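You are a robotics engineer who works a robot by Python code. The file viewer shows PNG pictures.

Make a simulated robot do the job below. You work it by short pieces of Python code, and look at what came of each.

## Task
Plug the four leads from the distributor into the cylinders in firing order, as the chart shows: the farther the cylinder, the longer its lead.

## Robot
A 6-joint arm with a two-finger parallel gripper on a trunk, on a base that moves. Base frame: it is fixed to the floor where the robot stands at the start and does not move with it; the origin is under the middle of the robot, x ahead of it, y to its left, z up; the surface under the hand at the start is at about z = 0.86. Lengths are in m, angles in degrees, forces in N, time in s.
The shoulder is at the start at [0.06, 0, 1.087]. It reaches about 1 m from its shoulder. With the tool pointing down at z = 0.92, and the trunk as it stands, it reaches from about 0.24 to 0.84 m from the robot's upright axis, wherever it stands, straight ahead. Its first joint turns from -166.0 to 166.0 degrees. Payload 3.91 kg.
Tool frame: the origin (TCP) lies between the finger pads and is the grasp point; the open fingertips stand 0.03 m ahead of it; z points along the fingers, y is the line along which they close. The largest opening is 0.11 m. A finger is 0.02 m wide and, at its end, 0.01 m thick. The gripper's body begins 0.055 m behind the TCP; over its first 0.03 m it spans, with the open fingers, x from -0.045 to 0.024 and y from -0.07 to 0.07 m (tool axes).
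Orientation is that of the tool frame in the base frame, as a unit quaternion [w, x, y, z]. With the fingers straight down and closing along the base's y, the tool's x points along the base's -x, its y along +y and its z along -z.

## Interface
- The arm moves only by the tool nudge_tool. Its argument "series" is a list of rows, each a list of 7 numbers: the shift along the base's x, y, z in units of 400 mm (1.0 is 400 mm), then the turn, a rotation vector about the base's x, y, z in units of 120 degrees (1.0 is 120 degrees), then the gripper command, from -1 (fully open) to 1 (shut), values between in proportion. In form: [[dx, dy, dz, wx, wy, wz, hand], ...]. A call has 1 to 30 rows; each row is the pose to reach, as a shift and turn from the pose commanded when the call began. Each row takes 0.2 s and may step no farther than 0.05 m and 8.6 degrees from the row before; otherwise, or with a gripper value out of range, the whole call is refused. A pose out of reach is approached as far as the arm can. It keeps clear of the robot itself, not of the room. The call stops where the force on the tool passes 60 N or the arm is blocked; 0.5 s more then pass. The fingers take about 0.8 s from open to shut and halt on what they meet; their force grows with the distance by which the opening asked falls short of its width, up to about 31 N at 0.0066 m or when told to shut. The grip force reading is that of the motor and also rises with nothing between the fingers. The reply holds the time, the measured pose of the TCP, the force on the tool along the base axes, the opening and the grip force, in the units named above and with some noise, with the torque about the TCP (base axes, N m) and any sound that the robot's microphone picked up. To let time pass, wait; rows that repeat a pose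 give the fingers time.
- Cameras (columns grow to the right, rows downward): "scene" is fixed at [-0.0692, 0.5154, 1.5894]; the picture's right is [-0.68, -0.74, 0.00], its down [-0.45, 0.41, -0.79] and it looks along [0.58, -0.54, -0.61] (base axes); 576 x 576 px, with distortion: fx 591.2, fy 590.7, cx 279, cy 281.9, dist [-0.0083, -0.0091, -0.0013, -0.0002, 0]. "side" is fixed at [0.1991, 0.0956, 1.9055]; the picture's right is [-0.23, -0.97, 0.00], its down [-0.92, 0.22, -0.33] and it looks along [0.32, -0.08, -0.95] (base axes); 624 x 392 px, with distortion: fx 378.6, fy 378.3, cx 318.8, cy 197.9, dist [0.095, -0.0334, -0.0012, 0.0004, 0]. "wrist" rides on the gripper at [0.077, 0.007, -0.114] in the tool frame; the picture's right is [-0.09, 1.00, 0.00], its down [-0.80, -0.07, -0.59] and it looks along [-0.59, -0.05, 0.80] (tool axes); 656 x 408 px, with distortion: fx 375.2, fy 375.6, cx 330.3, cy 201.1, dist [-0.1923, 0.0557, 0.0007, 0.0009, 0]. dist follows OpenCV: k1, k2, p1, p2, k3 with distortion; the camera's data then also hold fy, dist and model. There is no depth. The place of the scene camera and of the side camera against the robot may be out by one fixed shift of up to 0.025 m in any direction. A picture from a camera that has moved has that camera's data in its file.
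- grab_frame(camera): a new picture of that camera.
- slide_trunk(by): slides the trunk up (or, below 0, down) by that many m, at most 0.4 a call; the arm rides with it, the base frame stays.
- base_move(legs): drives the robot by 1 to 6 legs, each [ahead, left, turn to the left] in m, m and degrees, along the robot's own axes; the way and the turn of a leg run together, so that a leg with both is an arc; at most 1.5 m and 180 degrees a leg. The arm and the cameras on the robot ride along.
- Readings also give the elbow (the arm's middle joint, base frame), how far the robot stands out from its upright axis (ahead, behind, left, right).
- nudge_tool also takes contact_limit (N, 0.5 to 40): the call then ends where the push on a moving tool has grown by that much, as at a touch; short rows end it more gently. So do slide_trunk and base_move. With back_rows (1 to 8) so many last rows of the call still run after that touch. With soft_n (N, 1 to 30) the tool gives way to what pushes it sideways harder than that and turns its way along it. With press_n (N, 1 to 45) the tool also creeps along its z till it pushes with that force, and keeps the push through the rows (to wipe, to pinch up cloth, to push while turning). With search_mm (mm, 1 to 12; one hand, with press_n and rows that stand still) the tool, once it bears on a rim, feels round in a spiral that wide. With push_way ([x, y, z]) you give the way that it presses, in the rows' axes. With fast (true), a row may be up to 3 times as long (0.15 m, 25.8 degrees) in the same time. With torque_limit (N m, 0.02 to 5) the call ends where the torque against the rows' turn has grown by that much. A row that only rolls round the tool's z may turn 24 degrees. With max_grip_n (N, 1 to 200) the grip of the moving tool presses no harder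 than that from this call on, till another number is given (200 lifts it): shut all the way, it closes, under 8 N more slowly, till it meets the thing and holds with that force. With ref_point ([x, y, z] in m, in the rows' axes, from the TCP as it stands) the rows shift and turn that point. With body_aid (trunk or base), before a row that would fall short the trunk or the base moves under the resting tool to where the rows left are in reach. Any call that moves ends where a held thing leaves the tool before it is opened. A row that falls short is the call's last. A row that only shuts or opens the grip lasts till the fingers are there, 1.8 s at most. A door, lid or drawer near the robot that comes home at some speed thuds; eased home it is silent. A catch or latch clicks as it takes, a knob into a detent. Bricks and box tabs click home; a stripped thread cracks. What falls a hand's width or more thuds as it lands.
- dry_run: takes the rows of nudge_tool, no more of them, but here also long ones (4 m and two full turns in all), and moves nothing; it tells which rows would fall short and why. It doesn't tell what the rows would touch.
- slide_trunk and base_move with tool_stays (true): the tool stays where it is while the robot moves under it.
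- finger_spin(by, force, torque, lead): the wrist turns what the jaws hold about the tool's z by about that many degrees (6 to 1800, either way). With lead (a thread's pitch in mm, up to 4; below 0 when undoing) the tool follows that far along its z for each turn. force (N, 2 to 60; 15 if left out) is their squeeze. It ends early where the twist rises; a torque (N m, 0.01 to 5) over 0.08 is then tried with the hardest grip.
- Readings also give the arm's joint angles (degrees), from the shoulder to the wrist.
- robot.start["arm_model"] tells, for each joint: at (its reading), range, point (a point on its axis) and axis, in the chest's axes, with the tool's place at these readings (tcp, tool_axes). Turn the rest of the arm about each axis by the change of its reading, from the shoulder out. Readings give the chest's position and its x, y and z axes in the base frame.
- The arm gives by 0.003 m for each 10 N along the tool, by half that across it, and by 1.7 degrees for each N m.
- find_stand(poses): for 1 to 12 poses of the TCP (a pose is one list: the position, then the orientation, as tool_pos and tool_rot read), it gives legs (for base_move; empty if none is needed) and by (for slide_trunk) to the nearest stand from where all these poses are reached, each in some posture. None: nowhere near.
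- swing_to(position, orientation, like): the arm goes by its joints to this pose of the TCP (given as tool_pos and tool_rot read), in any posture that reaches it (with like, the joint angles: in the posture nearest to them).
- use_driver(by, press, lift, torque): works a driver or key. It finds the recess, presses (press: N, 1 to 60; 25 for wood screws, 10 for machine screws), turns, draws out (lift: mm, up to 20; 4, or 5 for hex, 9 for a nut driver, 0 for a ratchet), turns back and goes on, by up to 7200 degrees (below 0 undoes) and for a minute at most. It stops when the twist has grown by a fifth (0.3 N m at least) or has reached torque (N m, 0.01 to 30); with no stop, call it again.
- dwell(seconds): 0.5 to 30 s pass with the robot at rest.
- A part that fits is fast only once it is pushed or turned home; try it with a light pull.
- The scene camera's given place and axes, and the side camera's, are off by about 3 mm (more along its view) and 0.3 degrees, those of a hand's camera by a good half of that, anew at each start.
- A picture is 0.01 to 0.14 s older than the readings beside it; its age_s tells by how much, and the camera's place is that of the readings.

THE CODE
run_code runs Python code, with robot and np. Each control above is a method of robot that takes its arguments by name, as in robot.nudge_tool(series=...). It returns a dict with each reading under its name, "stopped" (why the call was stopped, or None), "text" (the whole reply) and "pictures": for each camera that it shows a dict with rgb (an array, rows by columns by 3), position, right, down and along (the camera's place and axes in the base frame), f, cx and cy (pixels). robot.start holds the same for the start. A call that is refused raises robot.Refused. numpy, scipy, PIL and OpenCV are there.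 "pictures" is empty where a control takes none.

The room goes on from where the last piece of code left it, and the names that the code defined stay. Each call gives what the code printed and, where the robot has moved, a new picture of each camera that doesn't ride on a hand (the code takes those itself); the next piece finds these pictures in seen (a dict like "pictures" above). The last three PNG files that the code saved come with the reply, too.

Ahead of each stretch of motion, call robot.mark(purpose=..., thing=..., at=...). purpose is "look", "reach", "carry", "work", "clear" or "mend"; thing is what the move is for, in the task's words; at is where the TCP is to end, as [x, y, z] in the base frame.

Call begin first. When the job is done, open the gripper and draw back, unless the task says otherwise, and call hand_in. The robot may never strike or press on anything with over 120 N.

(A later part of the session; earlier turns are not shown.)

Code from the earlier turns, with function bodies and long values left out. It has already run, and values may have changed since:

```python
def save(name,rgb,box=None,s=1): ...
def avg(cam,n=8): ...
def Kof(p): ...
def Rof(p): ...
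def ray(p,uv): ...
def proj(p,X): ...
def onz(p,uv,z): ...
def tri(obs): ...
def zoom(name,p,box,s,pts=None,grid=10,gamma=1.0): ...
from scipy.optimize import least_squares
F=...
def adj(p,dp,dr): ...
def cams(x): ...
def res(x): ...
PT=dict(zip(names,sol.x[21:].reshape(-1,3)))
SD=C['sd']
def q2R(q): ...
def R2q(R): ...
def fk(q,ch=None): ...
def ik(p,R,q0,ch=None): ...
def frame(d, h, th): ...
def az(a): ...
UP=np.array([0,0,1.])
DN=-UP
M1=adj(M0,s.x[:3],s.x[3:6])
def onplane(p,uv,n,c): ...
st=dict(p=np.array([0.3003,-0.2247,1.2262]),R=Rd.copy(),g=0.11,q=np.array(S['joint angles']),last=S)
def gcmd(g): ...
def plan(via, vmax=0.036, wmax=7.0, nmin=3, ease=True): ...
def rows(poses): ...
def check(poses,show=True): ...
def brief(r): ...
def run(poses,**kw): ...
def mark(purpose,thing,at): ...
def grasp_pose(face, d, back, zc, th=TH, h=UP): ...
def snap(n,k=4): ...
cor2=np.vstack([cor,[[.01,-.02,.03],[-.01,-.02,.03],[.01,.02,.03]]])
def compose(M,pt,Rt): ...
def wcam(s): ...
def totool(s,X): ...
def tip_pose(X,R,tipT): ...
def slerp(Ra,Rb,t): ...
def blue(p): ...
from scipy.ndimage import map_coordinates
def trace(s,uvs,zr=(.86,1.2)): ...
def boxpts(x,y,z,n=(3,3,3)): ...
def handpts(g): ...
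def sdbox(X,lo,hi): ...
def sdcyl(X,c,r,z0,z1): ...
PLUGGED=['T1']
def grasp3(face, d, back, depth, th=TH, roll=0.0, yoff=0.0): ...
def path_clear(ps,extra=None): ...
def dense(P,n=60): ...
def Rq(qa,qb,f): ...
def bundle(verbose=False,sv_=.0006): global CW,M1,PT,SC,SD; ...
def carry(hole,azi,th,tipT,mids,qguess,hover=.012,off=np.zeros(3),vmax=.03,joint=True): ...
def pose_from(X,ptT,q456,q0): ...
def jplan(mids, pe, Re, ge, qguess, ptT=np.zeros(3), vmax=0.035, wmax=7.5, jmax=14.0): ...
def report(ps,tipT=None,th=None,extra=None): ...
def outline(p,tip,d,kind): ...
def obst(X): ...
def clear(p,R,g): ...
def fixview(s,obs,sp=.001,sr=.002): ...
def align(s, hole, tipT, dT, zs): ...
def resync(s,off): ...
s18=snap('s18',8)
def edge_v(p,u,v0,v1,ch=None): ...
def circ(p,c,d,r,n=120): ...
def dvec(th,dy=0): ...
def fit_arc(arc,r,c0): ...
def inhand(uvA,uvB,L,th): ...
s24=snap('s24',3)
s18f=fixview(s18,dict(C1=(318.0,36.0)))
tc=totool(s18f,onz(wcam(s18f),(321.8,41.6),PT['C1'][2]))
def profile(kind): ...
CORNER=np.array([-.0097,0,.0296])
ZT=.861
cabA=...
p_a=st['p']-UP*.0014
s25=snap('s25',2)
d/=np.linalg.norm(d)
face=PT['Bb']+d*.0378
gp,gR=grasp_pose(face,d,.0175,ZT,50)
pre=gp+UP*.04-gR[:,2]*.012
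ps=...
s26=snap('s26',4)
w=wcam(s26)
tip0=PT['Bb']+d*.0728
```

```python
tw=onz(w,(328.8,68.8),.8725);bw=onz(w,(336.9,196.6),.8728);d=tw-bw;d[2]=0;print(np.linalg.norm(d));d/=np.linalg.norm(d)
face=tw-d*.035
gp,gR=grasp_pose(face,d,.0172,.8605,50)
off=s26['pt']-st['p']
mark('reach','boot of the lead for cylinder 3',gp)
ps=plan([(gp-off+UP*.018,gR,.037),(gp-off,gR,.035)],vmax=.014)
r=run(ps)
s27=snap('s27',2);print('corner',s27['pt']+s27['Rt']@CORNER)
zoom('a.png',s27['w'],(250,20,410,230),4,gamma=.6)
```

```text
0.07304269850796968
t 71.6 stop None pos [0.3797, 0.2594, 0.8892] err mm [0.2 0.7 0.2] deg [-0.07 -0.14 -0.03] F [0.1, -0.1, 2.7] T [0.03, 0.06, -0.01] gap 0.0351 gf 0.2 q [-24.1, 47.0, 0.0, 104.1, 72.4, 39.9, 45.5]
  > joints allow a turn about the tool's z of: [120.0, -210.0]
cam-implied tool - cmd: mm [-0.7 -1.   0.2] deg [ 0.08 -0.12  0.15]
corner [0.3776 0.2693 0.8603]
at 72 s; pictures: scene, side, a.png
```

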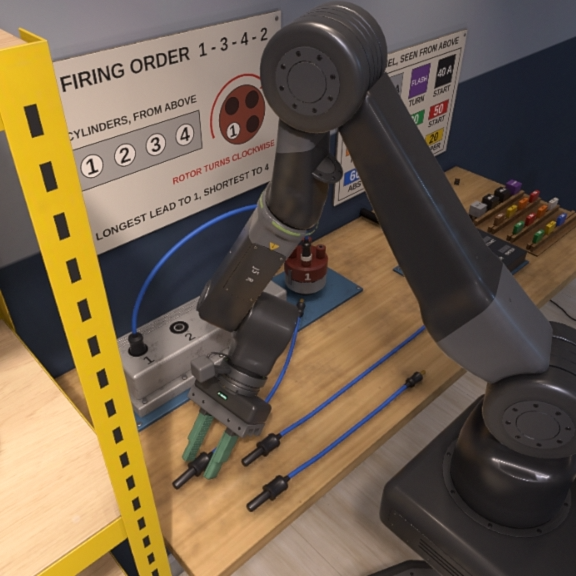

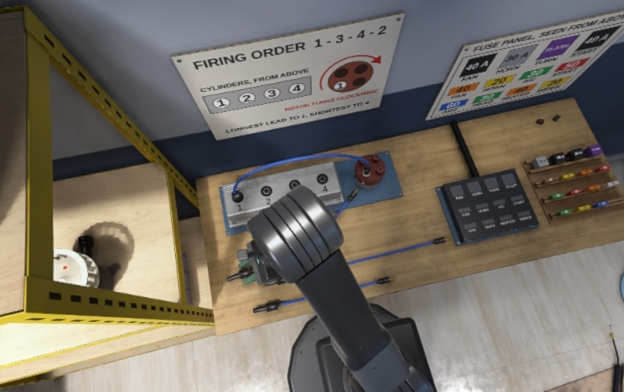

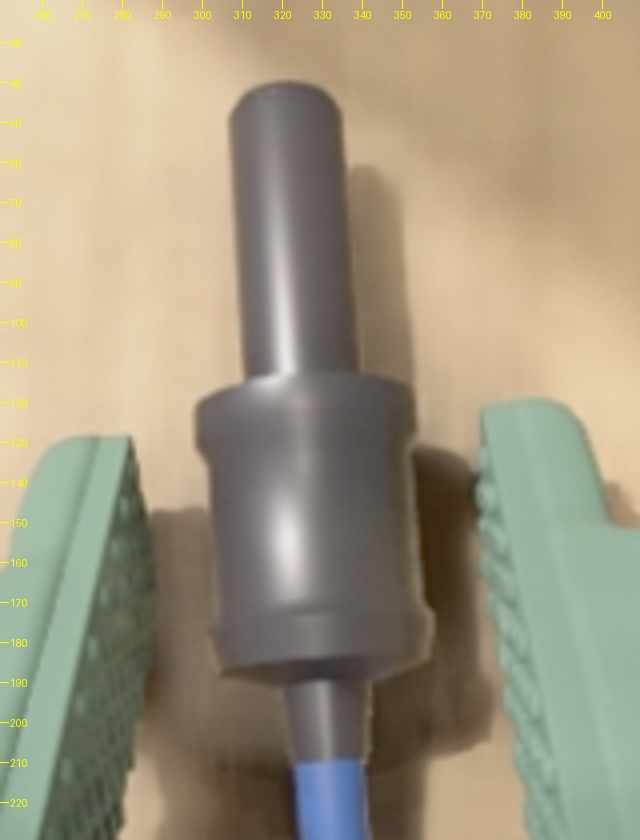

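```python
r=run([(st['p']+UP*.0006-d*.0006,gR,0.)]*2)
s28=snap('s28',6)
def measure_boot(p,th0=50):
    a=p['rgb'].astype(float)
    return a
zoom('a.png',s28['w'],(270,25,390,225),5,gamma=.6)
w=s28['w']
print('tip',edge_v(w,321,34,48),'border',edge_v(w,331,202,216,2))
U=np.array([302,304,306,308,343,345,347,349]);print([(u,round(edge_v(w,u,106,121),1)) for u in U])
```

```text
t 72.5 stop None pos [0.3798, 0.259, 0.8892] err mm [ 0.2  0.9 -0.4] deg [ 0.17  0.13 -0.02] F [0.4, -0.8, 2.9] T [0.02, -0.03, 0.03] gap 0.0208 gf 31.5 q [-24.0, 47.0, 0.0, 104.1, 72.3, 40.0, 45.5]
  > joints allow a turn about the tool's z of: [120.0, -210.0]
cam-implied tool - cmd: mm [-0.6 -0.8 -0.4] deg [ 0.12 -0.07  0.13]
tip 39.200000000000074 border 208.59999999999962
[(np.int64(302), np.float64(117.1)), (np.int64(304), np.float64(116.2)), (np.int64(306), np.float64(115.4)), (np.int64(308), np.float64(114.7)), (np.int64(343), np.float64(112.4)), (np.int64(345), np.float64(112.8)), (np.int64(347), np.float64(113.2)), (np.int64(349), np.float64(113.8))]
at 73 s; pictures: scene, side, a.png
```

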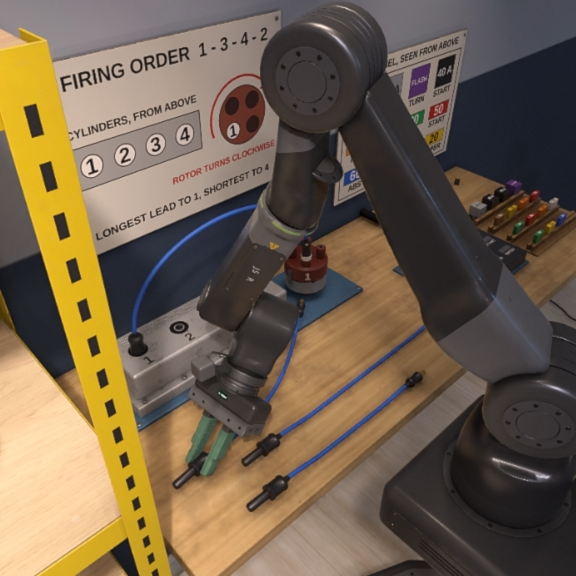

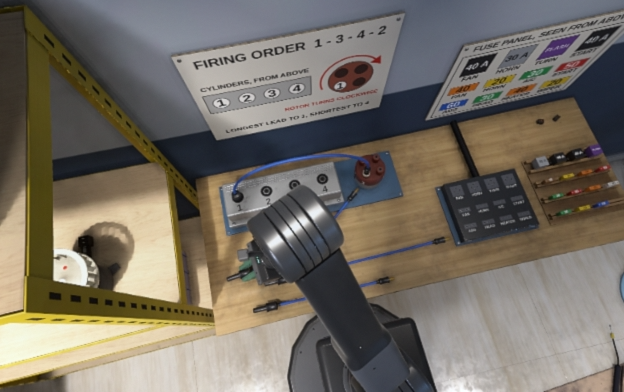

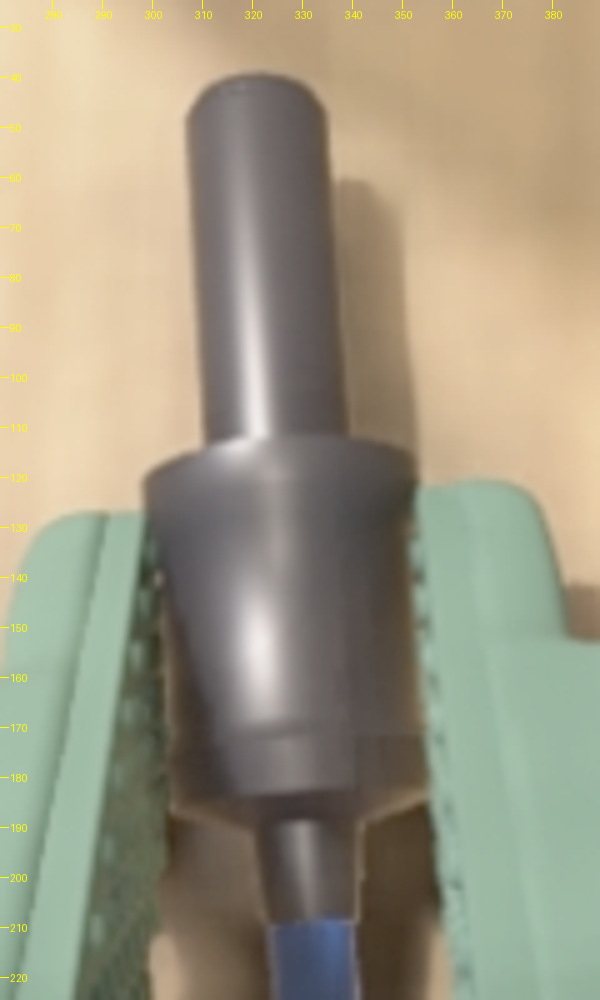

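```python
def boot_fit(utip,vtip,ubor,vbor,th):
    # near-rim picks of the tip and of the blue border -> tip and axis in the tool frame
    def pts(x):
        tip=x[:3];d=dvec(th,x[3]);h=np.array([np.cos(np.radians(th)),0,-np.sin(np.radians(th))])
        q=proj(M1,[tip+h*.0048,tip-d*.0728+h*.0036,tip-d*.004,tip-d*.0728]);return np.array([q[2,0],q[0,1],q[3,0],q[1,1]])
    o=least_squares(lambda x:pts(x)-[utip,vtip,ubor,vbor],[.038,0,.055,0],x_scale=.001);return o.x[:3],dvec(th,o.x[3])
print('check on lead 1',boot_fit(322.6,36.0,330.3,201.5,44.6),tc)
U=np.array([302,304,306,308,343,345,347,349,332,335,338]);arc=np.array([(u,edge_v(w,u,106,121)) for u in U])
print(fit_arc(arc,.0118,np.array([.011,0,.033])))
for th_ in(49,50,51):
    t,dv=boot_fit(321.0,39.2,332.0,208.6,th_);print(th_,t,dv,'world',s28['pt']+s28['Rt']@t,s28['pt']+s28['Rt']@(t-dv*.049))
```

```text
check on lead 1 (array([0.0371, 0.0008, 0.0582]), array([0.7021, 0.0138, 0.712 ])) [0.0373 0.0007 0.0581]
(array([325.8548, 120.3832,  48.7801]), np.float64(0.1955960993407473))
49 [0.0367 0.     0.0554] [ 0.7547 -0.0016  0.6561] world [0.3721 0.3208 0.8705] [0.3775 0.2721 0.8712]
50 [0.0367 0.     0.0556] [ 0.766  -0.0008  0.6428] world [0.3721 0.3209 0.8704] [0.3774 0.2722 0.8703]
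51 [0.0368 0.     0.0557] [ 0.7771 -0.      0.6293] world [0.3721 0.321  0.8703] [0.3774 0.2723 0.8694]
at 73 s; pictures: none, as the robot has not moved
```

```python
th=49.2;tipT,dT=boot_fit(321.0,39.2,332.0,208.6,th)
off=s28['pt']-st['p']
for a in(150,160,170):
    RI=frame(DN,az(a),th);print(a,ik(tip_pose(PT['C3']+UP*.01,RI,tipT),RI,np.array([-25,40,0,110,-85,30,125.]))[0].round())
RI=frame(DN,az(158),th);pe=tip_pose(PT['C3']+UP*.008-off,RI,tipT)
t0=st['p']+st['R']@tipT
ps=jplan([(t0+[.003,-.012,.04],(.08,0.1,.06),0),([.43,.255,.965],(.45,.5,.45),0),([.5,.175,.98],(.78,.8,.78),0),([.55,.11,.973],(.95,.95,.95),0)],pe,RI,0.,[-25,40,0,110,-85,30,125],tipT,vmax=.026,jmax=11)
report(ps,tipT,th,extra={'cabA':cabA})
```

```text
150 [-25.  36.   0. 115. -96.  39. 141.]
160 [ -19.   35.    0.  118. -115.   32.  147.]
170 [ -12.   33.    0.  119. -138.   25.  156.]
21 rows; q min [ -44.   27.    0.  102. -112.   33.   46.] max [-20.  45.   0. 119.  70.  40. 146.] end [ -20.   35.    0.  118. -112.   33.  146.] max step [ 5.  4.  0.  2. 11.  0.  6.]
wrist min [0.3705 0.1275 1.0562] max [0.4135 0.2321 1.2267]
closest [('f:table', 7, 0), ('b:cabA', 11, 18), ('f:cover', 45, 20), ('b:table', 49, 0), ('f:cabA', 57, 15), ('b:cover', 61, 2), ('b:plate', 64, 0)]
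[[   0.373     0.3197    0.878     0.017    98.       -1.       70.       40.       46.    ]
 [   0.3758    0.3096    0.9107    0.0497  106.       -7.       58.       39.       51.    ]
 [   0.3851    0.2957    0.9327    0.0717  114.      -16.       40.       39.       61.    ]
 [   0.4014    0.2809    0.9493    0.0883  121.      -29.       20.       38.       73.    ]
 [   0.4213    0.2636    0.9612    0.1002  125.      -42.       -1.       37.       85.    ]
 [   0.4418    0.2423    0.9694    0.0836  130.      -55.      -22.       36.       97.    ]
 [   0.465     0.2163    0.9759    0.0649  134.      -67.      -43.       35.      109.    ]
 [   0.4912    0.1856    0.9797    0.0466  138.      -77.      -65.       35.      120.    ]
 [   0.5216    0.1466    0.9786    0.0328  138.      -84.      -86.       34.      132.    ]
 [   0.555     0.1045    0.9701    0.0241   96.      -89.     -105.       34.      143.    ]
 [   0.5686    0.0908    0.9535    0.0075  119.      -90.     -112.       33.      146.    ]]
at 73 s; pictures: none, as the robot has not moved
```

```python
mark('carry','boot of the lead for cylinder 3',pe-UP*.043)
r=run(ps)
s29=snap('s29',6)
w=wcam(s29);tw=s29['pt']+s29['Rt']@tipT;dw=s29['Rt']@dT;print((tw-PT['C3'])*1000,dw)
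print('tip',edge_v(s29['w'],321,34,48),'border',edge_v(s29['w'],331,202,216,2))
zoom('a.png',s29['w'],(275,0,370,75),11,gamma=.55,pts=np.vstack([proj(w,[PT['C3']])]))
zoom('b.png',s29['w'],(0,0,656,408),2,grid=20,gamma=.7,pts=np.vstack([outline(w,tw,dw,'b'),proj(w,[PT['C2'],PT['C3'],PT['C4']])]))
```

```text
t 77.7 stop None pos [0.5532, 0.1009, 1.0179] err mm [1.3 3.4 0.3] deg [ 0.01 -0.07  0.06] F [0.1, 0.1, -1.1] T [0.04, 0.04, -0.01] gap 0.021 gf 30.9 q [-21.1, 35.1, 0.0, 117.6, -110.4, 33.5, 145.5]
  > joints allow a turn about the tool's z of: [20.0, -310.0]
cam-implied tool - cmd: mm [-0.7  2.9  0.7] deg [-0.08  0.01 -0.07]
[-0.0534  3.5444  9.0834] [-0.0008 -0.0028 -1.    ]
tip 37.200000000000045 border 209.0999999999996
at 78 s; pictures: scene, side, a.png, b.png
```

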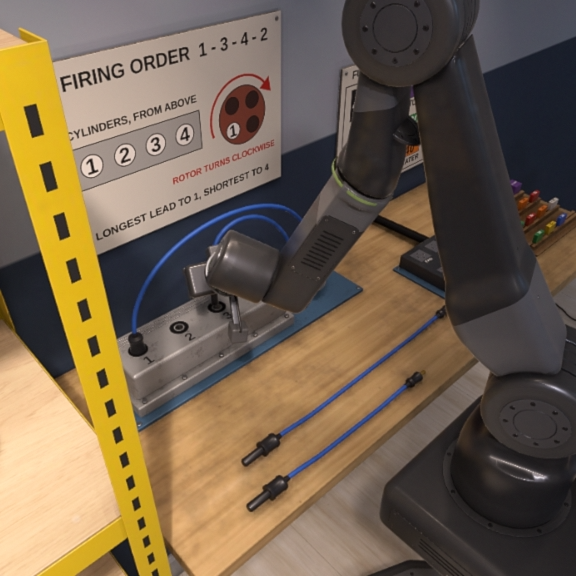

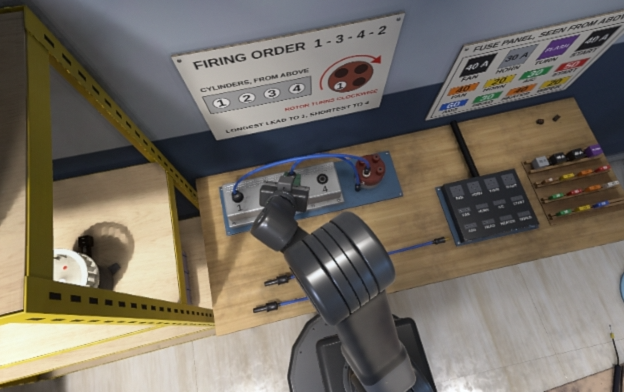

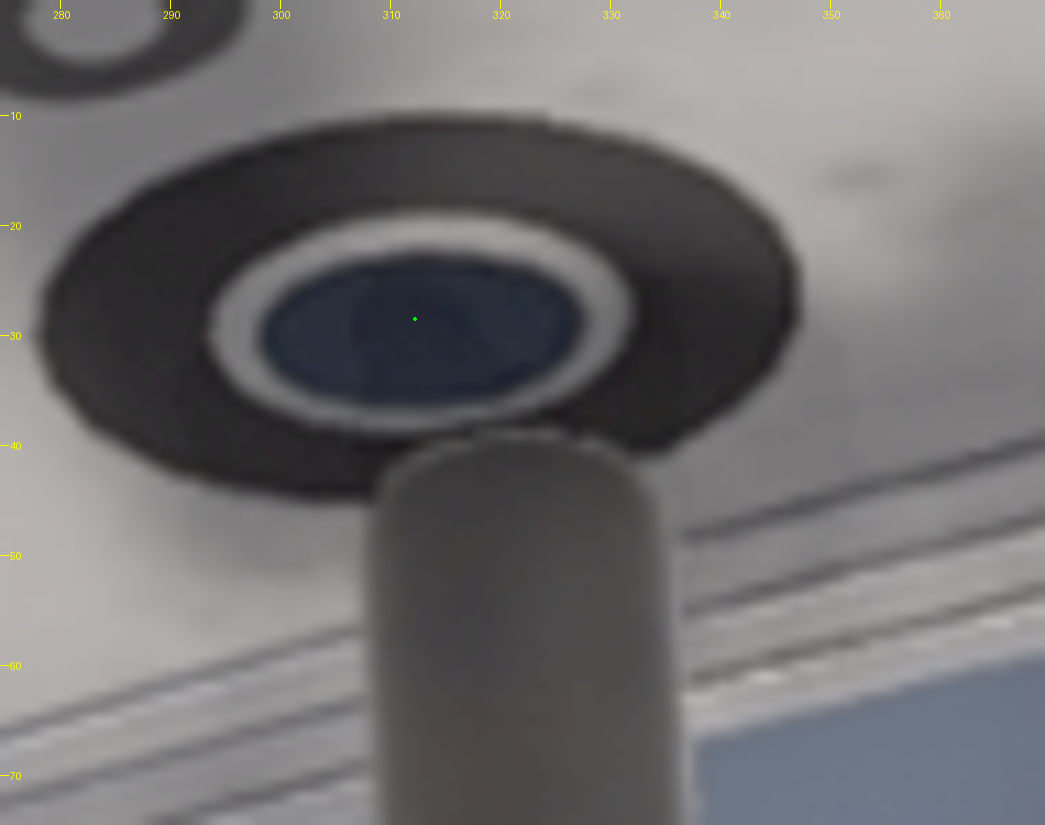

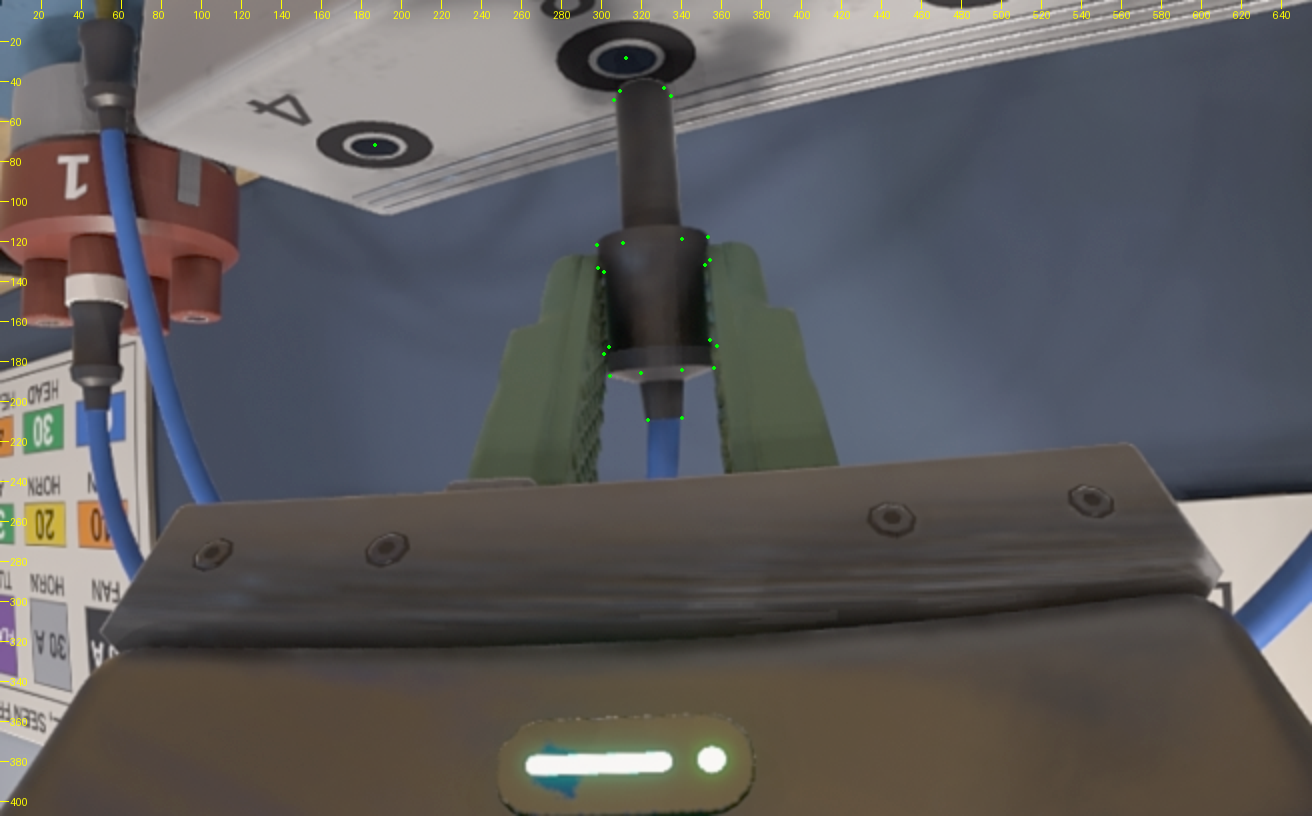

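```python
s29f=fixview(s29,dict(C3=(312.7,29.4),C4=(186.5,72.0)))
ps=align(s29f,PT['C3'],tipT,dT,[.005,.0025,.0005,-.0015,-.004,-.008,-.013,-.018,-.022])
mark('work','press the lead into cylinder 3',ps[-1][0]-UP*.013)
r=run(ps,contact_limit=6)
s30=snap('s30',3)
tw=s30['pt']+s30['Rt']@tipT;print((tw-PT['C3'])*1000,s30['Rt']@dT)
zoom('a.png',s30['w'],(265,10,385,140),7,gamma=.55)
```

```text
view fix mm [ 0.1 -0.1 -0.4] deg [-0.05 -0.    0.04] res [-0.2 -0.4  0.3  0.4]
tip - hole mm [0.1 3.4 8.7] lean deg [ 0.2 -0.   0. ]
t 80.1 stop stopped in row 9: the force on the tool changed by as much as was asked; the commanded pose now lies on the row's line, as far along as the tool got pos [0.5519, 0.0978, 0.9941] err mm [0.1 4.  7.2] deg [0.15 0.43 0.06] F [-1.1, 1.3, -7.0] T [0.08, 0.13, 0.01] gap 0.021 gf 31.0 q [-19.3, 38.2, 0.0, 118.0, -117.2, 33.8, 151.8]
  > joints allow a turn about the tool's z of: [20.0, -320.0]
  > stopped in row 9: the force on the tool changed by as much as was asked; the commanded pose now lies on the row's line, as far along as the tool got
cam-implied tool - cmd: mm [-0.5  1.6  7.5] deg [ 0.02  0.37 -0.01]
[ -0.3329  -0.9715 -14.9426] [-0.0063  0.0026 -1.    ]
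at 80 s; pictures: scene, side, a.png
```

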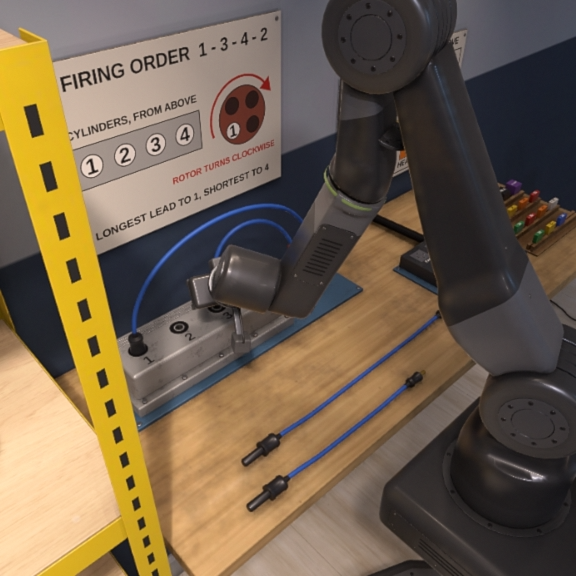

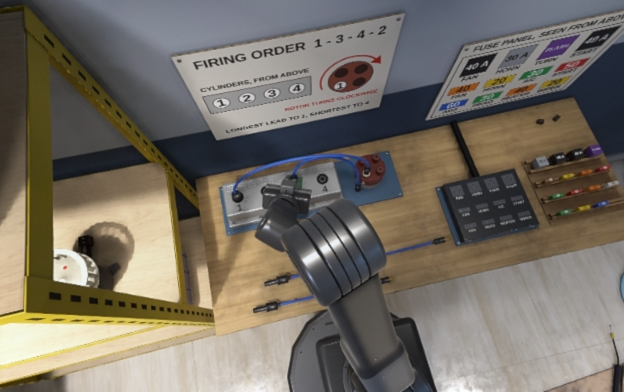

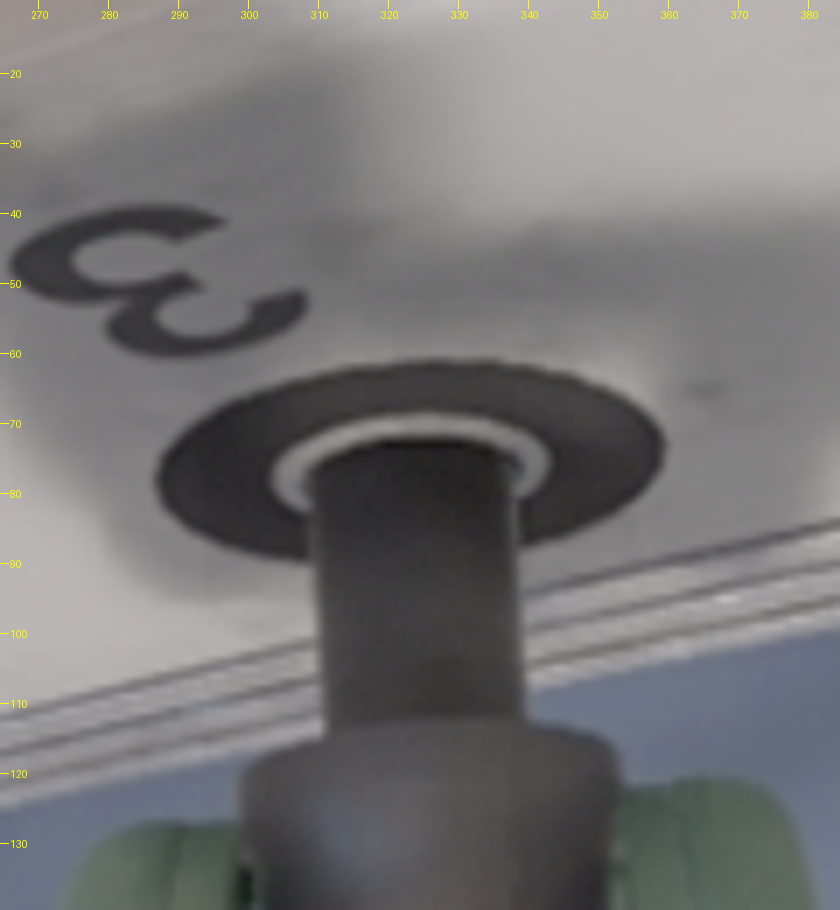

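```python
st['p']=st['p']+UP*(.0075-.0003+.0024)
p_a=st['p']+np.array([0,.0003,0]);R_=st['R']
r=run([(p_a-UP*z,R_,0.) for z in (.004,.009,.014,.019,.023,.026,.0285,.030)],contact_limit=34)
s31=snap('s31',3)
tw=s31['pt']+s31['Rt']@tipT;print((tw-PT['C3'])*1000,s31['Rt']@dT)
zoom('a.png',s31['w'],(255,70,400,220),6,gamma=.55)
```

```text
t 81.8 stop None pos [0.5518, 0.0976, 0.9739] err mm [-0.   3.5  7.4] deg [-0.28 -1.    0.12] F [-2.8, 1.7, 19.6] T [-0.11, -0.19, 0.07] gap 0.021 gf 31.0 q [-18.7, 41.7, 0.0, 118.0, -123.2, 36.4, 158.1]
  > joints allow a turn about the tool's z of: [10.0, -330.0]
  > heard: snap
cam-implied tool - cmd: mm [-2.   2.5  7.7] deg [-0.38 -0.87  0.13]
[ -0.4508  -0.1938 -34.7216] [ 0.0154 -0.0044 -0.9999]
at 82 s; pictures: scene, side, a.png
```

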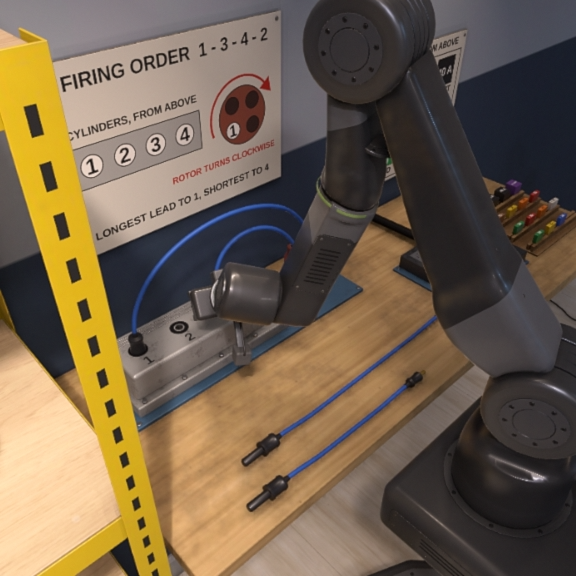

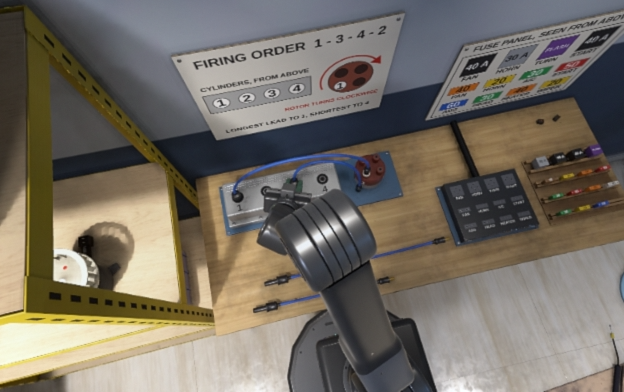

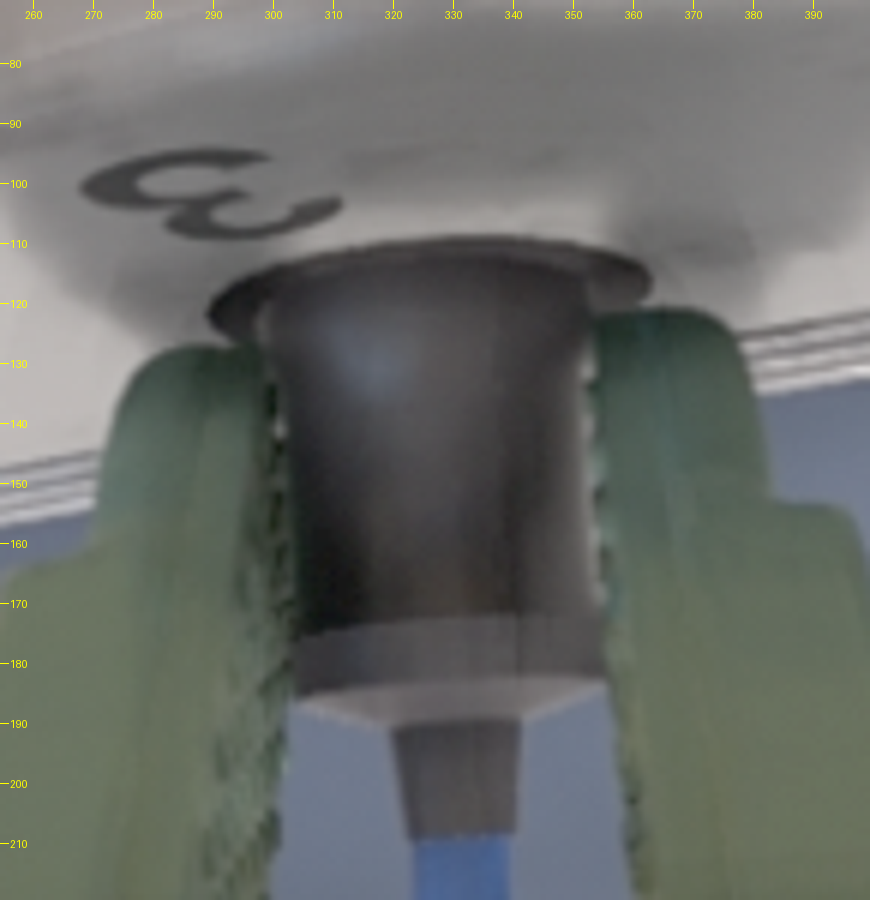

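```python
def avg(cam,n=8):
    rs=[robot.grab_frame(camera=cam) for _ in range(n)]
    for x in rs:
        if x['text'].strip()!='taken': print('frame says:',x['text'])
    fr=[x['pictures'][cam] for x in rs]
    p=dict(fr[-1]); p['rgb']=np.mean([f['rgb'].astype(float) for f in fr],0).round().astype(np.uint8)
    for k in('position','right','down','along'): p[k]=np.mean([f[k] for f in fr],0)
    return p
PLUGGED.append('C3')
p_a=st['p'].copy()
mark('work','light pull on the lead at cylinder 3',p_a+UP*.008)
r=run([(p_a+UP*z,R_,0.) for z in (.0045,.0085,.0085)])
s32=snap('s32',8)
tw=s32['pt']+s32['Rt']@tipT;print((tw-PT['C3'])*1000)
zoom('a.png',s32['w'],(0,0,220,260),4,gamma=.6)
zoom('b.png',s32['sd'],(280,140,400,215),10,gamma=.7)
```

```text
t 82.5 stop None pos [0.5523, 0.0976, 0.9742] err mm [ 0.5  3.5 -0.8] deg [-0.17 -0.13 -0.03] F [-3.7, 2.0, -1.4] T [-0.08, -0.08, -0.02] gap 0.021 gf 31.4 q [-18.8, 41.2, 0.0, 118.0, -122.0, 35.7, 156.9]
  > joints allow a turn about the tool's z of: [10.0, -330.0]
cam-implied tool - cmd: mm [-1.1  2.5 -0.6] deg [-0.3  -0.06 -0.01]
[ -0.4172  -0.2182 -34.712 ]
at 83 s; pictures: scene, side, a.png, b.png
```

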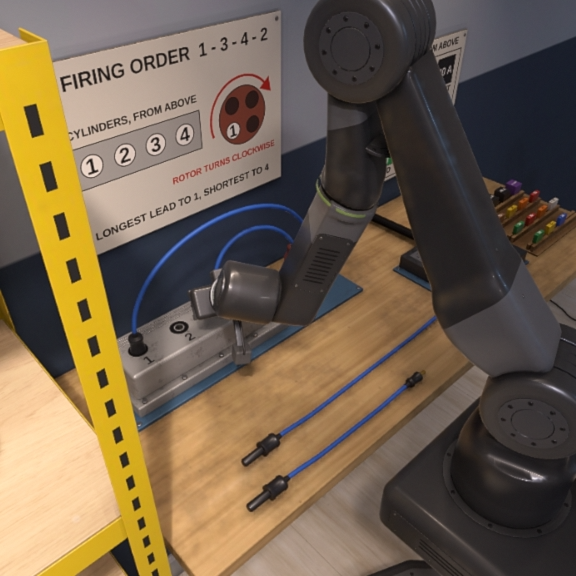

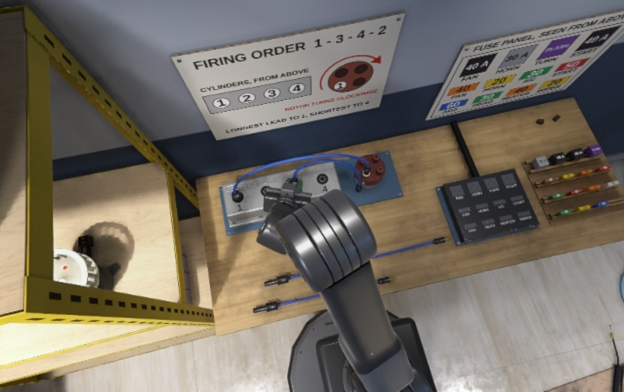

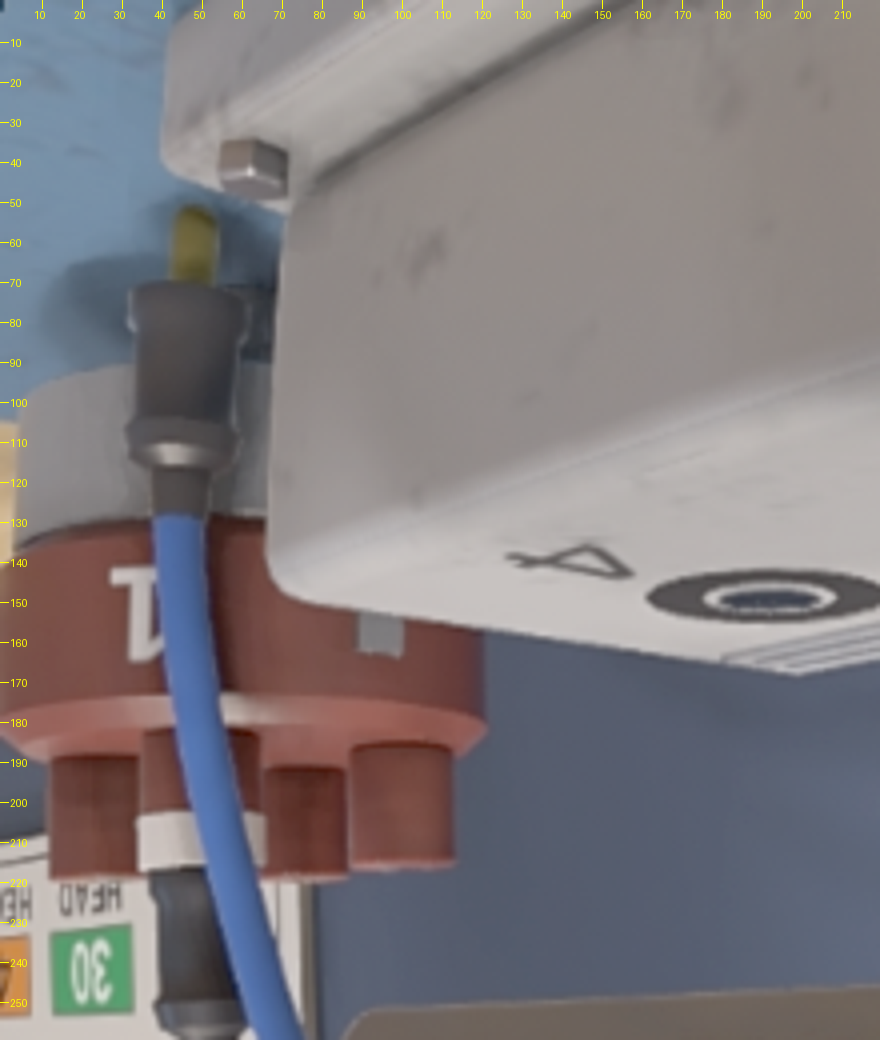

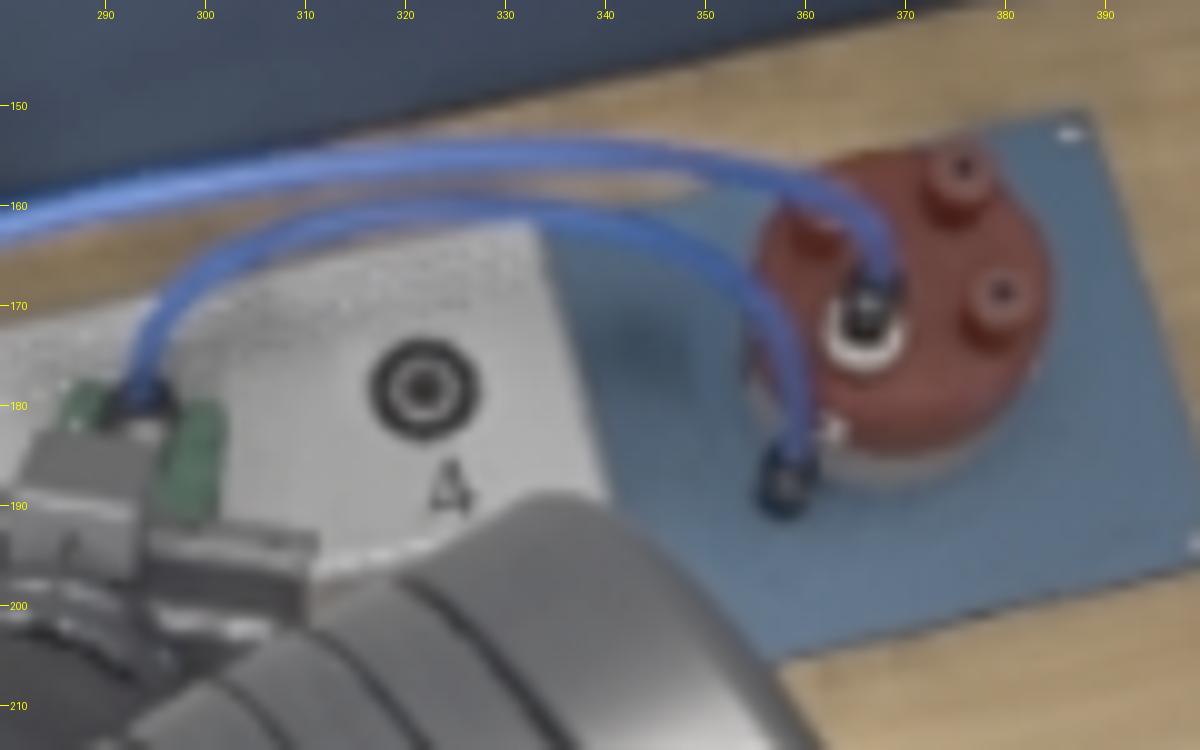

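```python
s32f=fixview(s32,dict(C4=(191.8,149.3),b5=(63,44.0)));w=wcam(s32f)
pb,e=tri([(w,(44.6,128.2)),(SD,(358.8,185.0))]);print(pb,e)
pf,e=tri([(w,(47.2,74.0)),(SD,(357.6,189.2))]);print(pf,e)
print(onz(w,(48.8,52),.866),onz(w,(48.8,52),.872))
dd=(pf-pb)/np.linalg.norm(pf-pb);print(dd,np.linalg.norm(pf-pb))
pt_=pb+dd*.051;print(pt_,proj(w,pt_))
D0=np.mean([PT['T%d'%i] for i in(1,2,3,4)],0);print(D0,np.linalg.norm((pf-D0)[:2]))
for uv in[(46,160),(52,200),(64,245)]:
    B=blue(s32['sd']);o,dr=ray(w,uv);X=o+np.outer(np.arange(.15,.3,.001),dr);q=proj(SD,X);v=map_coordinates(B,[q[:,1],q[:,0]],order=1)
    print(uv,[X[i].round(3).tolist() for i in range(3,len(v)-3) if v[i]>32 and v[i]==v[max(0,i-8):i+9].max()])
trace(s32,[(218,258),(226,240),(240,230),(258,225),(275,228),(286,236)],(.98,1.15))
for uv in[(4,110),(121,180)]:
    o,dr=ray(w,uv);n=np.cross(dr,UP);n/=np.linalg.norm(n);print('dist radius',abs((D0-o)@n))
```

```text
view fix mm [-0.   0.8 -0.6] deg [ 0.11 -0.09 -0.03] res [-0.4  0.7  0.5 -0.8]
[ 0.5351 -0.0867  0.9182] [array([-0.8, -0.3]), array([-0.1, -0.2])]
[ 0.5355 -0.0872  0.8824] [array([-0.3, -0.1]), array([-0. , -0.1])]
[ 0.5368 -0.0897  0.866 ] [ 0.5315 -0.0779  0.872 ]
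[ 0.0107 -0.015  -0.9998] 0.03585394088917474
[ 0.5357 -0.0875  0.8673] [[48.542  52.0905]]
[ 0.5671 -0.124   0.9722] 0.04846157101520689
(46, 160) [[0.537, -0.086, 0.938]]
(52, 200) [[0.54, -0.084, 0.963]]
(64, 245) [[0.543, -0.077, 0.991], [0.56, -0.109, 0.991]]
(218, 258) [[0.614, 0.046, 1.001], [0.567, 0.079, 1.042]]
(226, 240) [[0.591, 0.043, 1.049], [0.559, 0.067, 1.075], [0.532, 0.087, 1.097]]
(240, 230) [[0.581, 0.02, 1.063], [0.562, 0.036, 1.079]]
(258, 225) [[0.578, -0.016, 1.059], [0.559, -0.001, 1.074]]
(275, 228) [[0.577, -0.055, 1.037], [0.555, -0.035, 1.056]]
(286, 236) [[0.579, -0.083, 1.007], [0.551, -0.057, 1.032]]
dist radius 0.03974169101491346
dist radius 0.04182198898679412
at 83 s; pictures: none, as the robot has not moved
```

```python
zoom('a.png',s29['sd'],(335,150,385,205),12,gamma=.7)
zoom('b.png',s29['w'],(20,0,120,130),6,gamma=.6)
print(tri([(wcam(s29f),(55.5,64)),(SD,(358.8,184.5))]))
cabB=dense([pb,[.537,-.086,.938],[.54,-.084,.963],[.543,-.077,.991],[.551,-.057,1.032],[.555,-.035,1.056],[.559,-.001,1.074],[.562,.036,1.079],[.566,.072,1.05],[.568,.088,1.01],PT['C3']+UP*.038],90)
def obst(X):
    D=np.mean([PT['T%d'%i] for i in(1,2,3,4)],0)
    o={'table':X[:,2]-ZT,'plate':sdbox(X,[.492,-.215,.8],[.642,.305,.866]),'flange':sdbox(X,[.510,-.035,.8],[.626,.287,.886])-.003,
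       'cover':sdbox(X,[.525,-.026,.8],[.611,.278,.942])-.004,'dist':sdcyl(X,D,.0415,.8,.953),'wall':.68-X[:,0],
       'shelf':sdbox(X,[.279,.388,0],[.68,1.2,1.5]),'fuse':sdbox(X,[.315,-.56,.8],[.5,-.31,.9])}
    o['bolt']=np.min([sdcyl(X,PT['b%d'%i],.0045,.88,.8935) for i in range(1,6)],0)
    for i in(1,2,3,4): o['T%d'%i]=sdcyl(X,PT['T%d'%i],.0105 if i==1 else .0095,.9,PT['T1'][2])
    for n in PLUGGED:
        o['plug'+n]=np.minimum(sdcyl(X,PT[n],.0083 if n[0]=='T' else .012,PT[n][2],PT[n][2]+.028),sdcyl(X,PT[n],.0043,PT[n][2],PT[n][2]+.038))
    return o
def gpose(face,d,h,back,depth,th):
    d=np.array(d,float);h=h-d*(h@d);h/=np.linalg.norm(h);R=frame(d,h,th);return face-d*back-h*depth-R@CORNER,R
for a in(130,140,150):
    for th_ in(40,50,65):
        p,R=gpose(pf,dd,az(a),.02*np.sin(np.radians(th_))+.002,.007,th_);print(a,th_,clear(p,R,.024))
```

```text
(array([ 0.5391, -0.0868,  0.9171]), [array([-4.2, -1.8]), array([-0.5, -0.8])])
130 40 [[('cover', -1.1), ('dist', 1.8)], [('cover', -8.9), ('T1', 35.7)]]
130 50 [[('cover', -1.3), ('dist', 1.9)], [('cover', -12.7), ('bolt', 33.4)]]
130 65 [[('cover', -2.5), ('dist', 1.9)], [('cover', -15.3), ('table', -9.5)]]
140 40 [[('dist', -0.1), ('T1', 6.0)], [('cover', -1.1), ('T1', 35.2)]]
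140 50 [[('dist', -0.1), ('T1', 5.5)], [('cover', -4.5), ('bolt', 34.6)]]
140 65 [[('dist', -0.0), ('T1', 5.5)], [('table', -9.5), ('cover', -2.3)]]
150 40 [[('dist', -2.3), ('T1', 3.9)], [('cover', 5.3), ('plugT1', 33.7)]]
150 50 [[('dist', -2.3), ('T1', 3.1)], [('cover', 8.1), ('table', 35.6)]]
150 65 [[('dist', -2.2), ('T1', 3.2)], [('table', -9.3), ('cover', 8.6)]]
at 83 s; pictures: a.png, b.png
```

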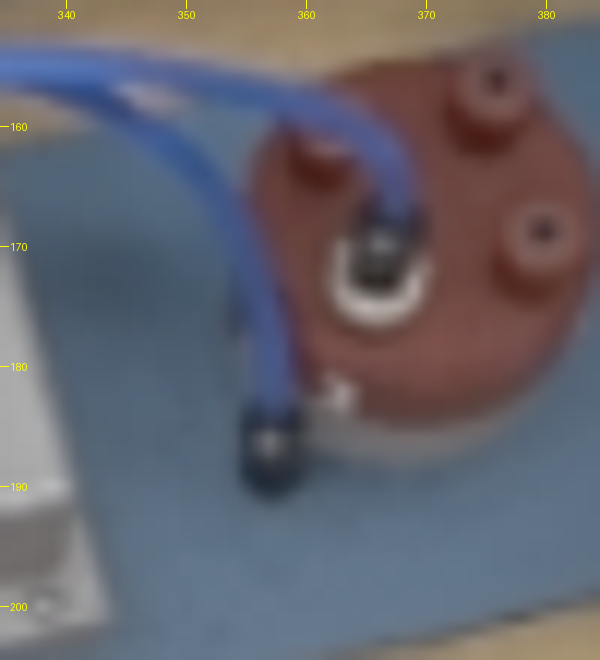

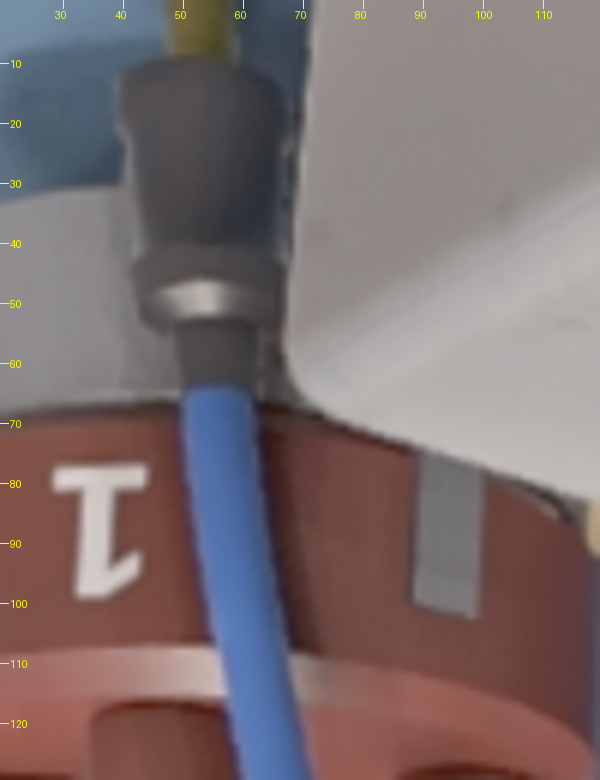

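```python
p_a=st['p']-UP*.0006
mark('clear','boot of the lead for cylinder 3',p_a-st['R'][:,2]*.04)
r=run([(p_a,st['R'],0.),(p_a,st['R'],.034)])
s33=snap('s33',2);st['p']=s33['pt'].copy();st['R']=s33['Rt'].copy()
cp=np.array([.543,-.077,.991]);cd=np.array([-.12,-.2,-.97]);cd/=np.linalg.norm(cd)
gp,gR=gpose(cp,cd,az(150),0.,.009,52)
print(clear(gp,gR,.017))
hdir=gR@np.array([np.cos(np.radians(52)),0,-np.sin(np.radians(52))])
pre=gp+hdir*.03
ps=jplan([(st['p']-st['R'][:,2]*.04+UP*.003,.02,.034),([.497,.04,1.008],.4,.025)],pre,gR,.018,[-5,35,0,120,-100,30,135],vmax=.035)
report(ps,extra={'cabA':cabA,'cabB':cabB});path_clear([(gp,gR,.017)],{'cabA':cabA,'cabB':cabB[25:]})
```

```text
t 83.7 stop None pos [0.5525, 0.0951, 0.9735] err mm [ 0.7  1.  -0.9] deg [0.2  0.16 0.1 ] F [0.7, -0.1, 0.2] T [0.01, 0.0, -0.01] gap 0.0339 gf 0.0 q [-18.4, 41.1, 0.0, 117.9, -122.0, 34.9, 156.7]
  > joints allow a turn about the tool's z of: [10.0, -330.0]
cam-implied tool - cmd: mm [-1.   1.1 -0.3] deg [0.06 0.32 0.05]
[[('plugT1', 3.4), ('T1', 13.7)], [('cover', 57.0), ('plugT1', 74.5)]]
8 rows; q min [ -20.   33.    0.  119. -124.   35.  145.] max [  -4.   40.    0.  128. -122.   42.  157.] end [  -4.   35.    0.  127. -124.   42.  145.] max step [4. 3. 0. 4. 0. 2. 3.]
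wrist min [0.3559 0.0566 1.116 ] max [0.3992 0.1573 1.1388]
closest [('f:plugC3', 4, 0), ('f:cover', 9, 0), ('f:cabB', 14, 0), ('f:plugT1', 32, 7), ('f:T1', 37, 7), ('f:cabA', 39, 7), ('b:cabB', 39, 0)]
closest [('f:plugT1', 3, 0), ('f:cabB', 10, 0), ('f:cabA', 13, 0), ('f:T1', 14, 0), ('b:cabB', 16, 0), ('f:dist', 27, 0), ('b:cabA', 36, 0)]
at 84 s; pictures: scene, side
```

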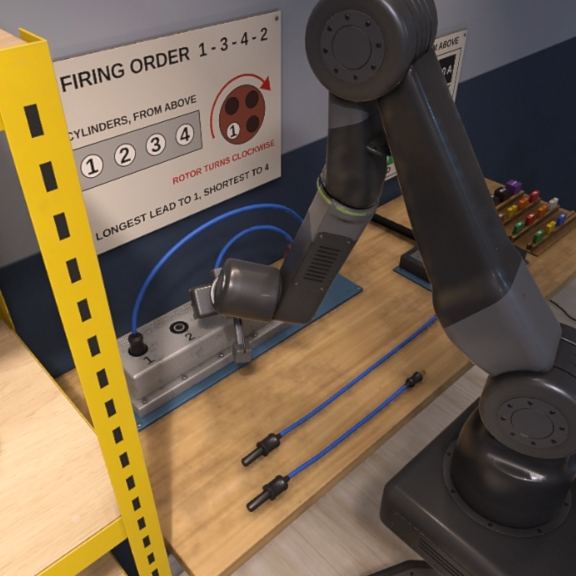

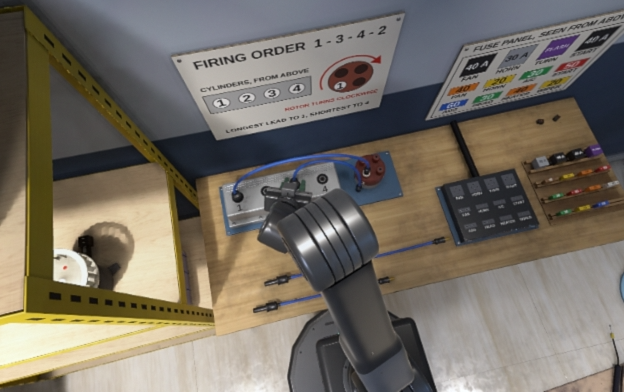

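```python
mark('reach','lead for cylinder 3, just above its distributor end',gp)
r=run(ps)
s34=snap('s34',4);w=wcam(s34)
zoom('a.png',s34['w'],(200,0,460,250),4,gamma=.7,pts=proj(w,list(cabB[:35:2])+[PT['T1'],PT['T2'],PT['T3'],PT['T4']]))
```

```text
t 86.2 stop None pos [0.5029, -0.0478, 1.0006] err mm [ 2.2  1.9 -0.9] deg [ 0.02 -0.27  0.29] F [-0.4, 0.3, -0.1] T [0.03, -0.01, 0.0] gap 0.0181 gf 0.1 q [-3.8, 35.5, 0.0, 127.2, -123.9, 42.0, 145.3]
  > joints allow a turn about the tool's z of: [20.0, -310.0]
cam-implied tool - cmd: mm [ 1.3  0.7 -1.2] deg [-0.07 -0.18  0.21]
at 86 s; pictures: scene, side, a.png
```

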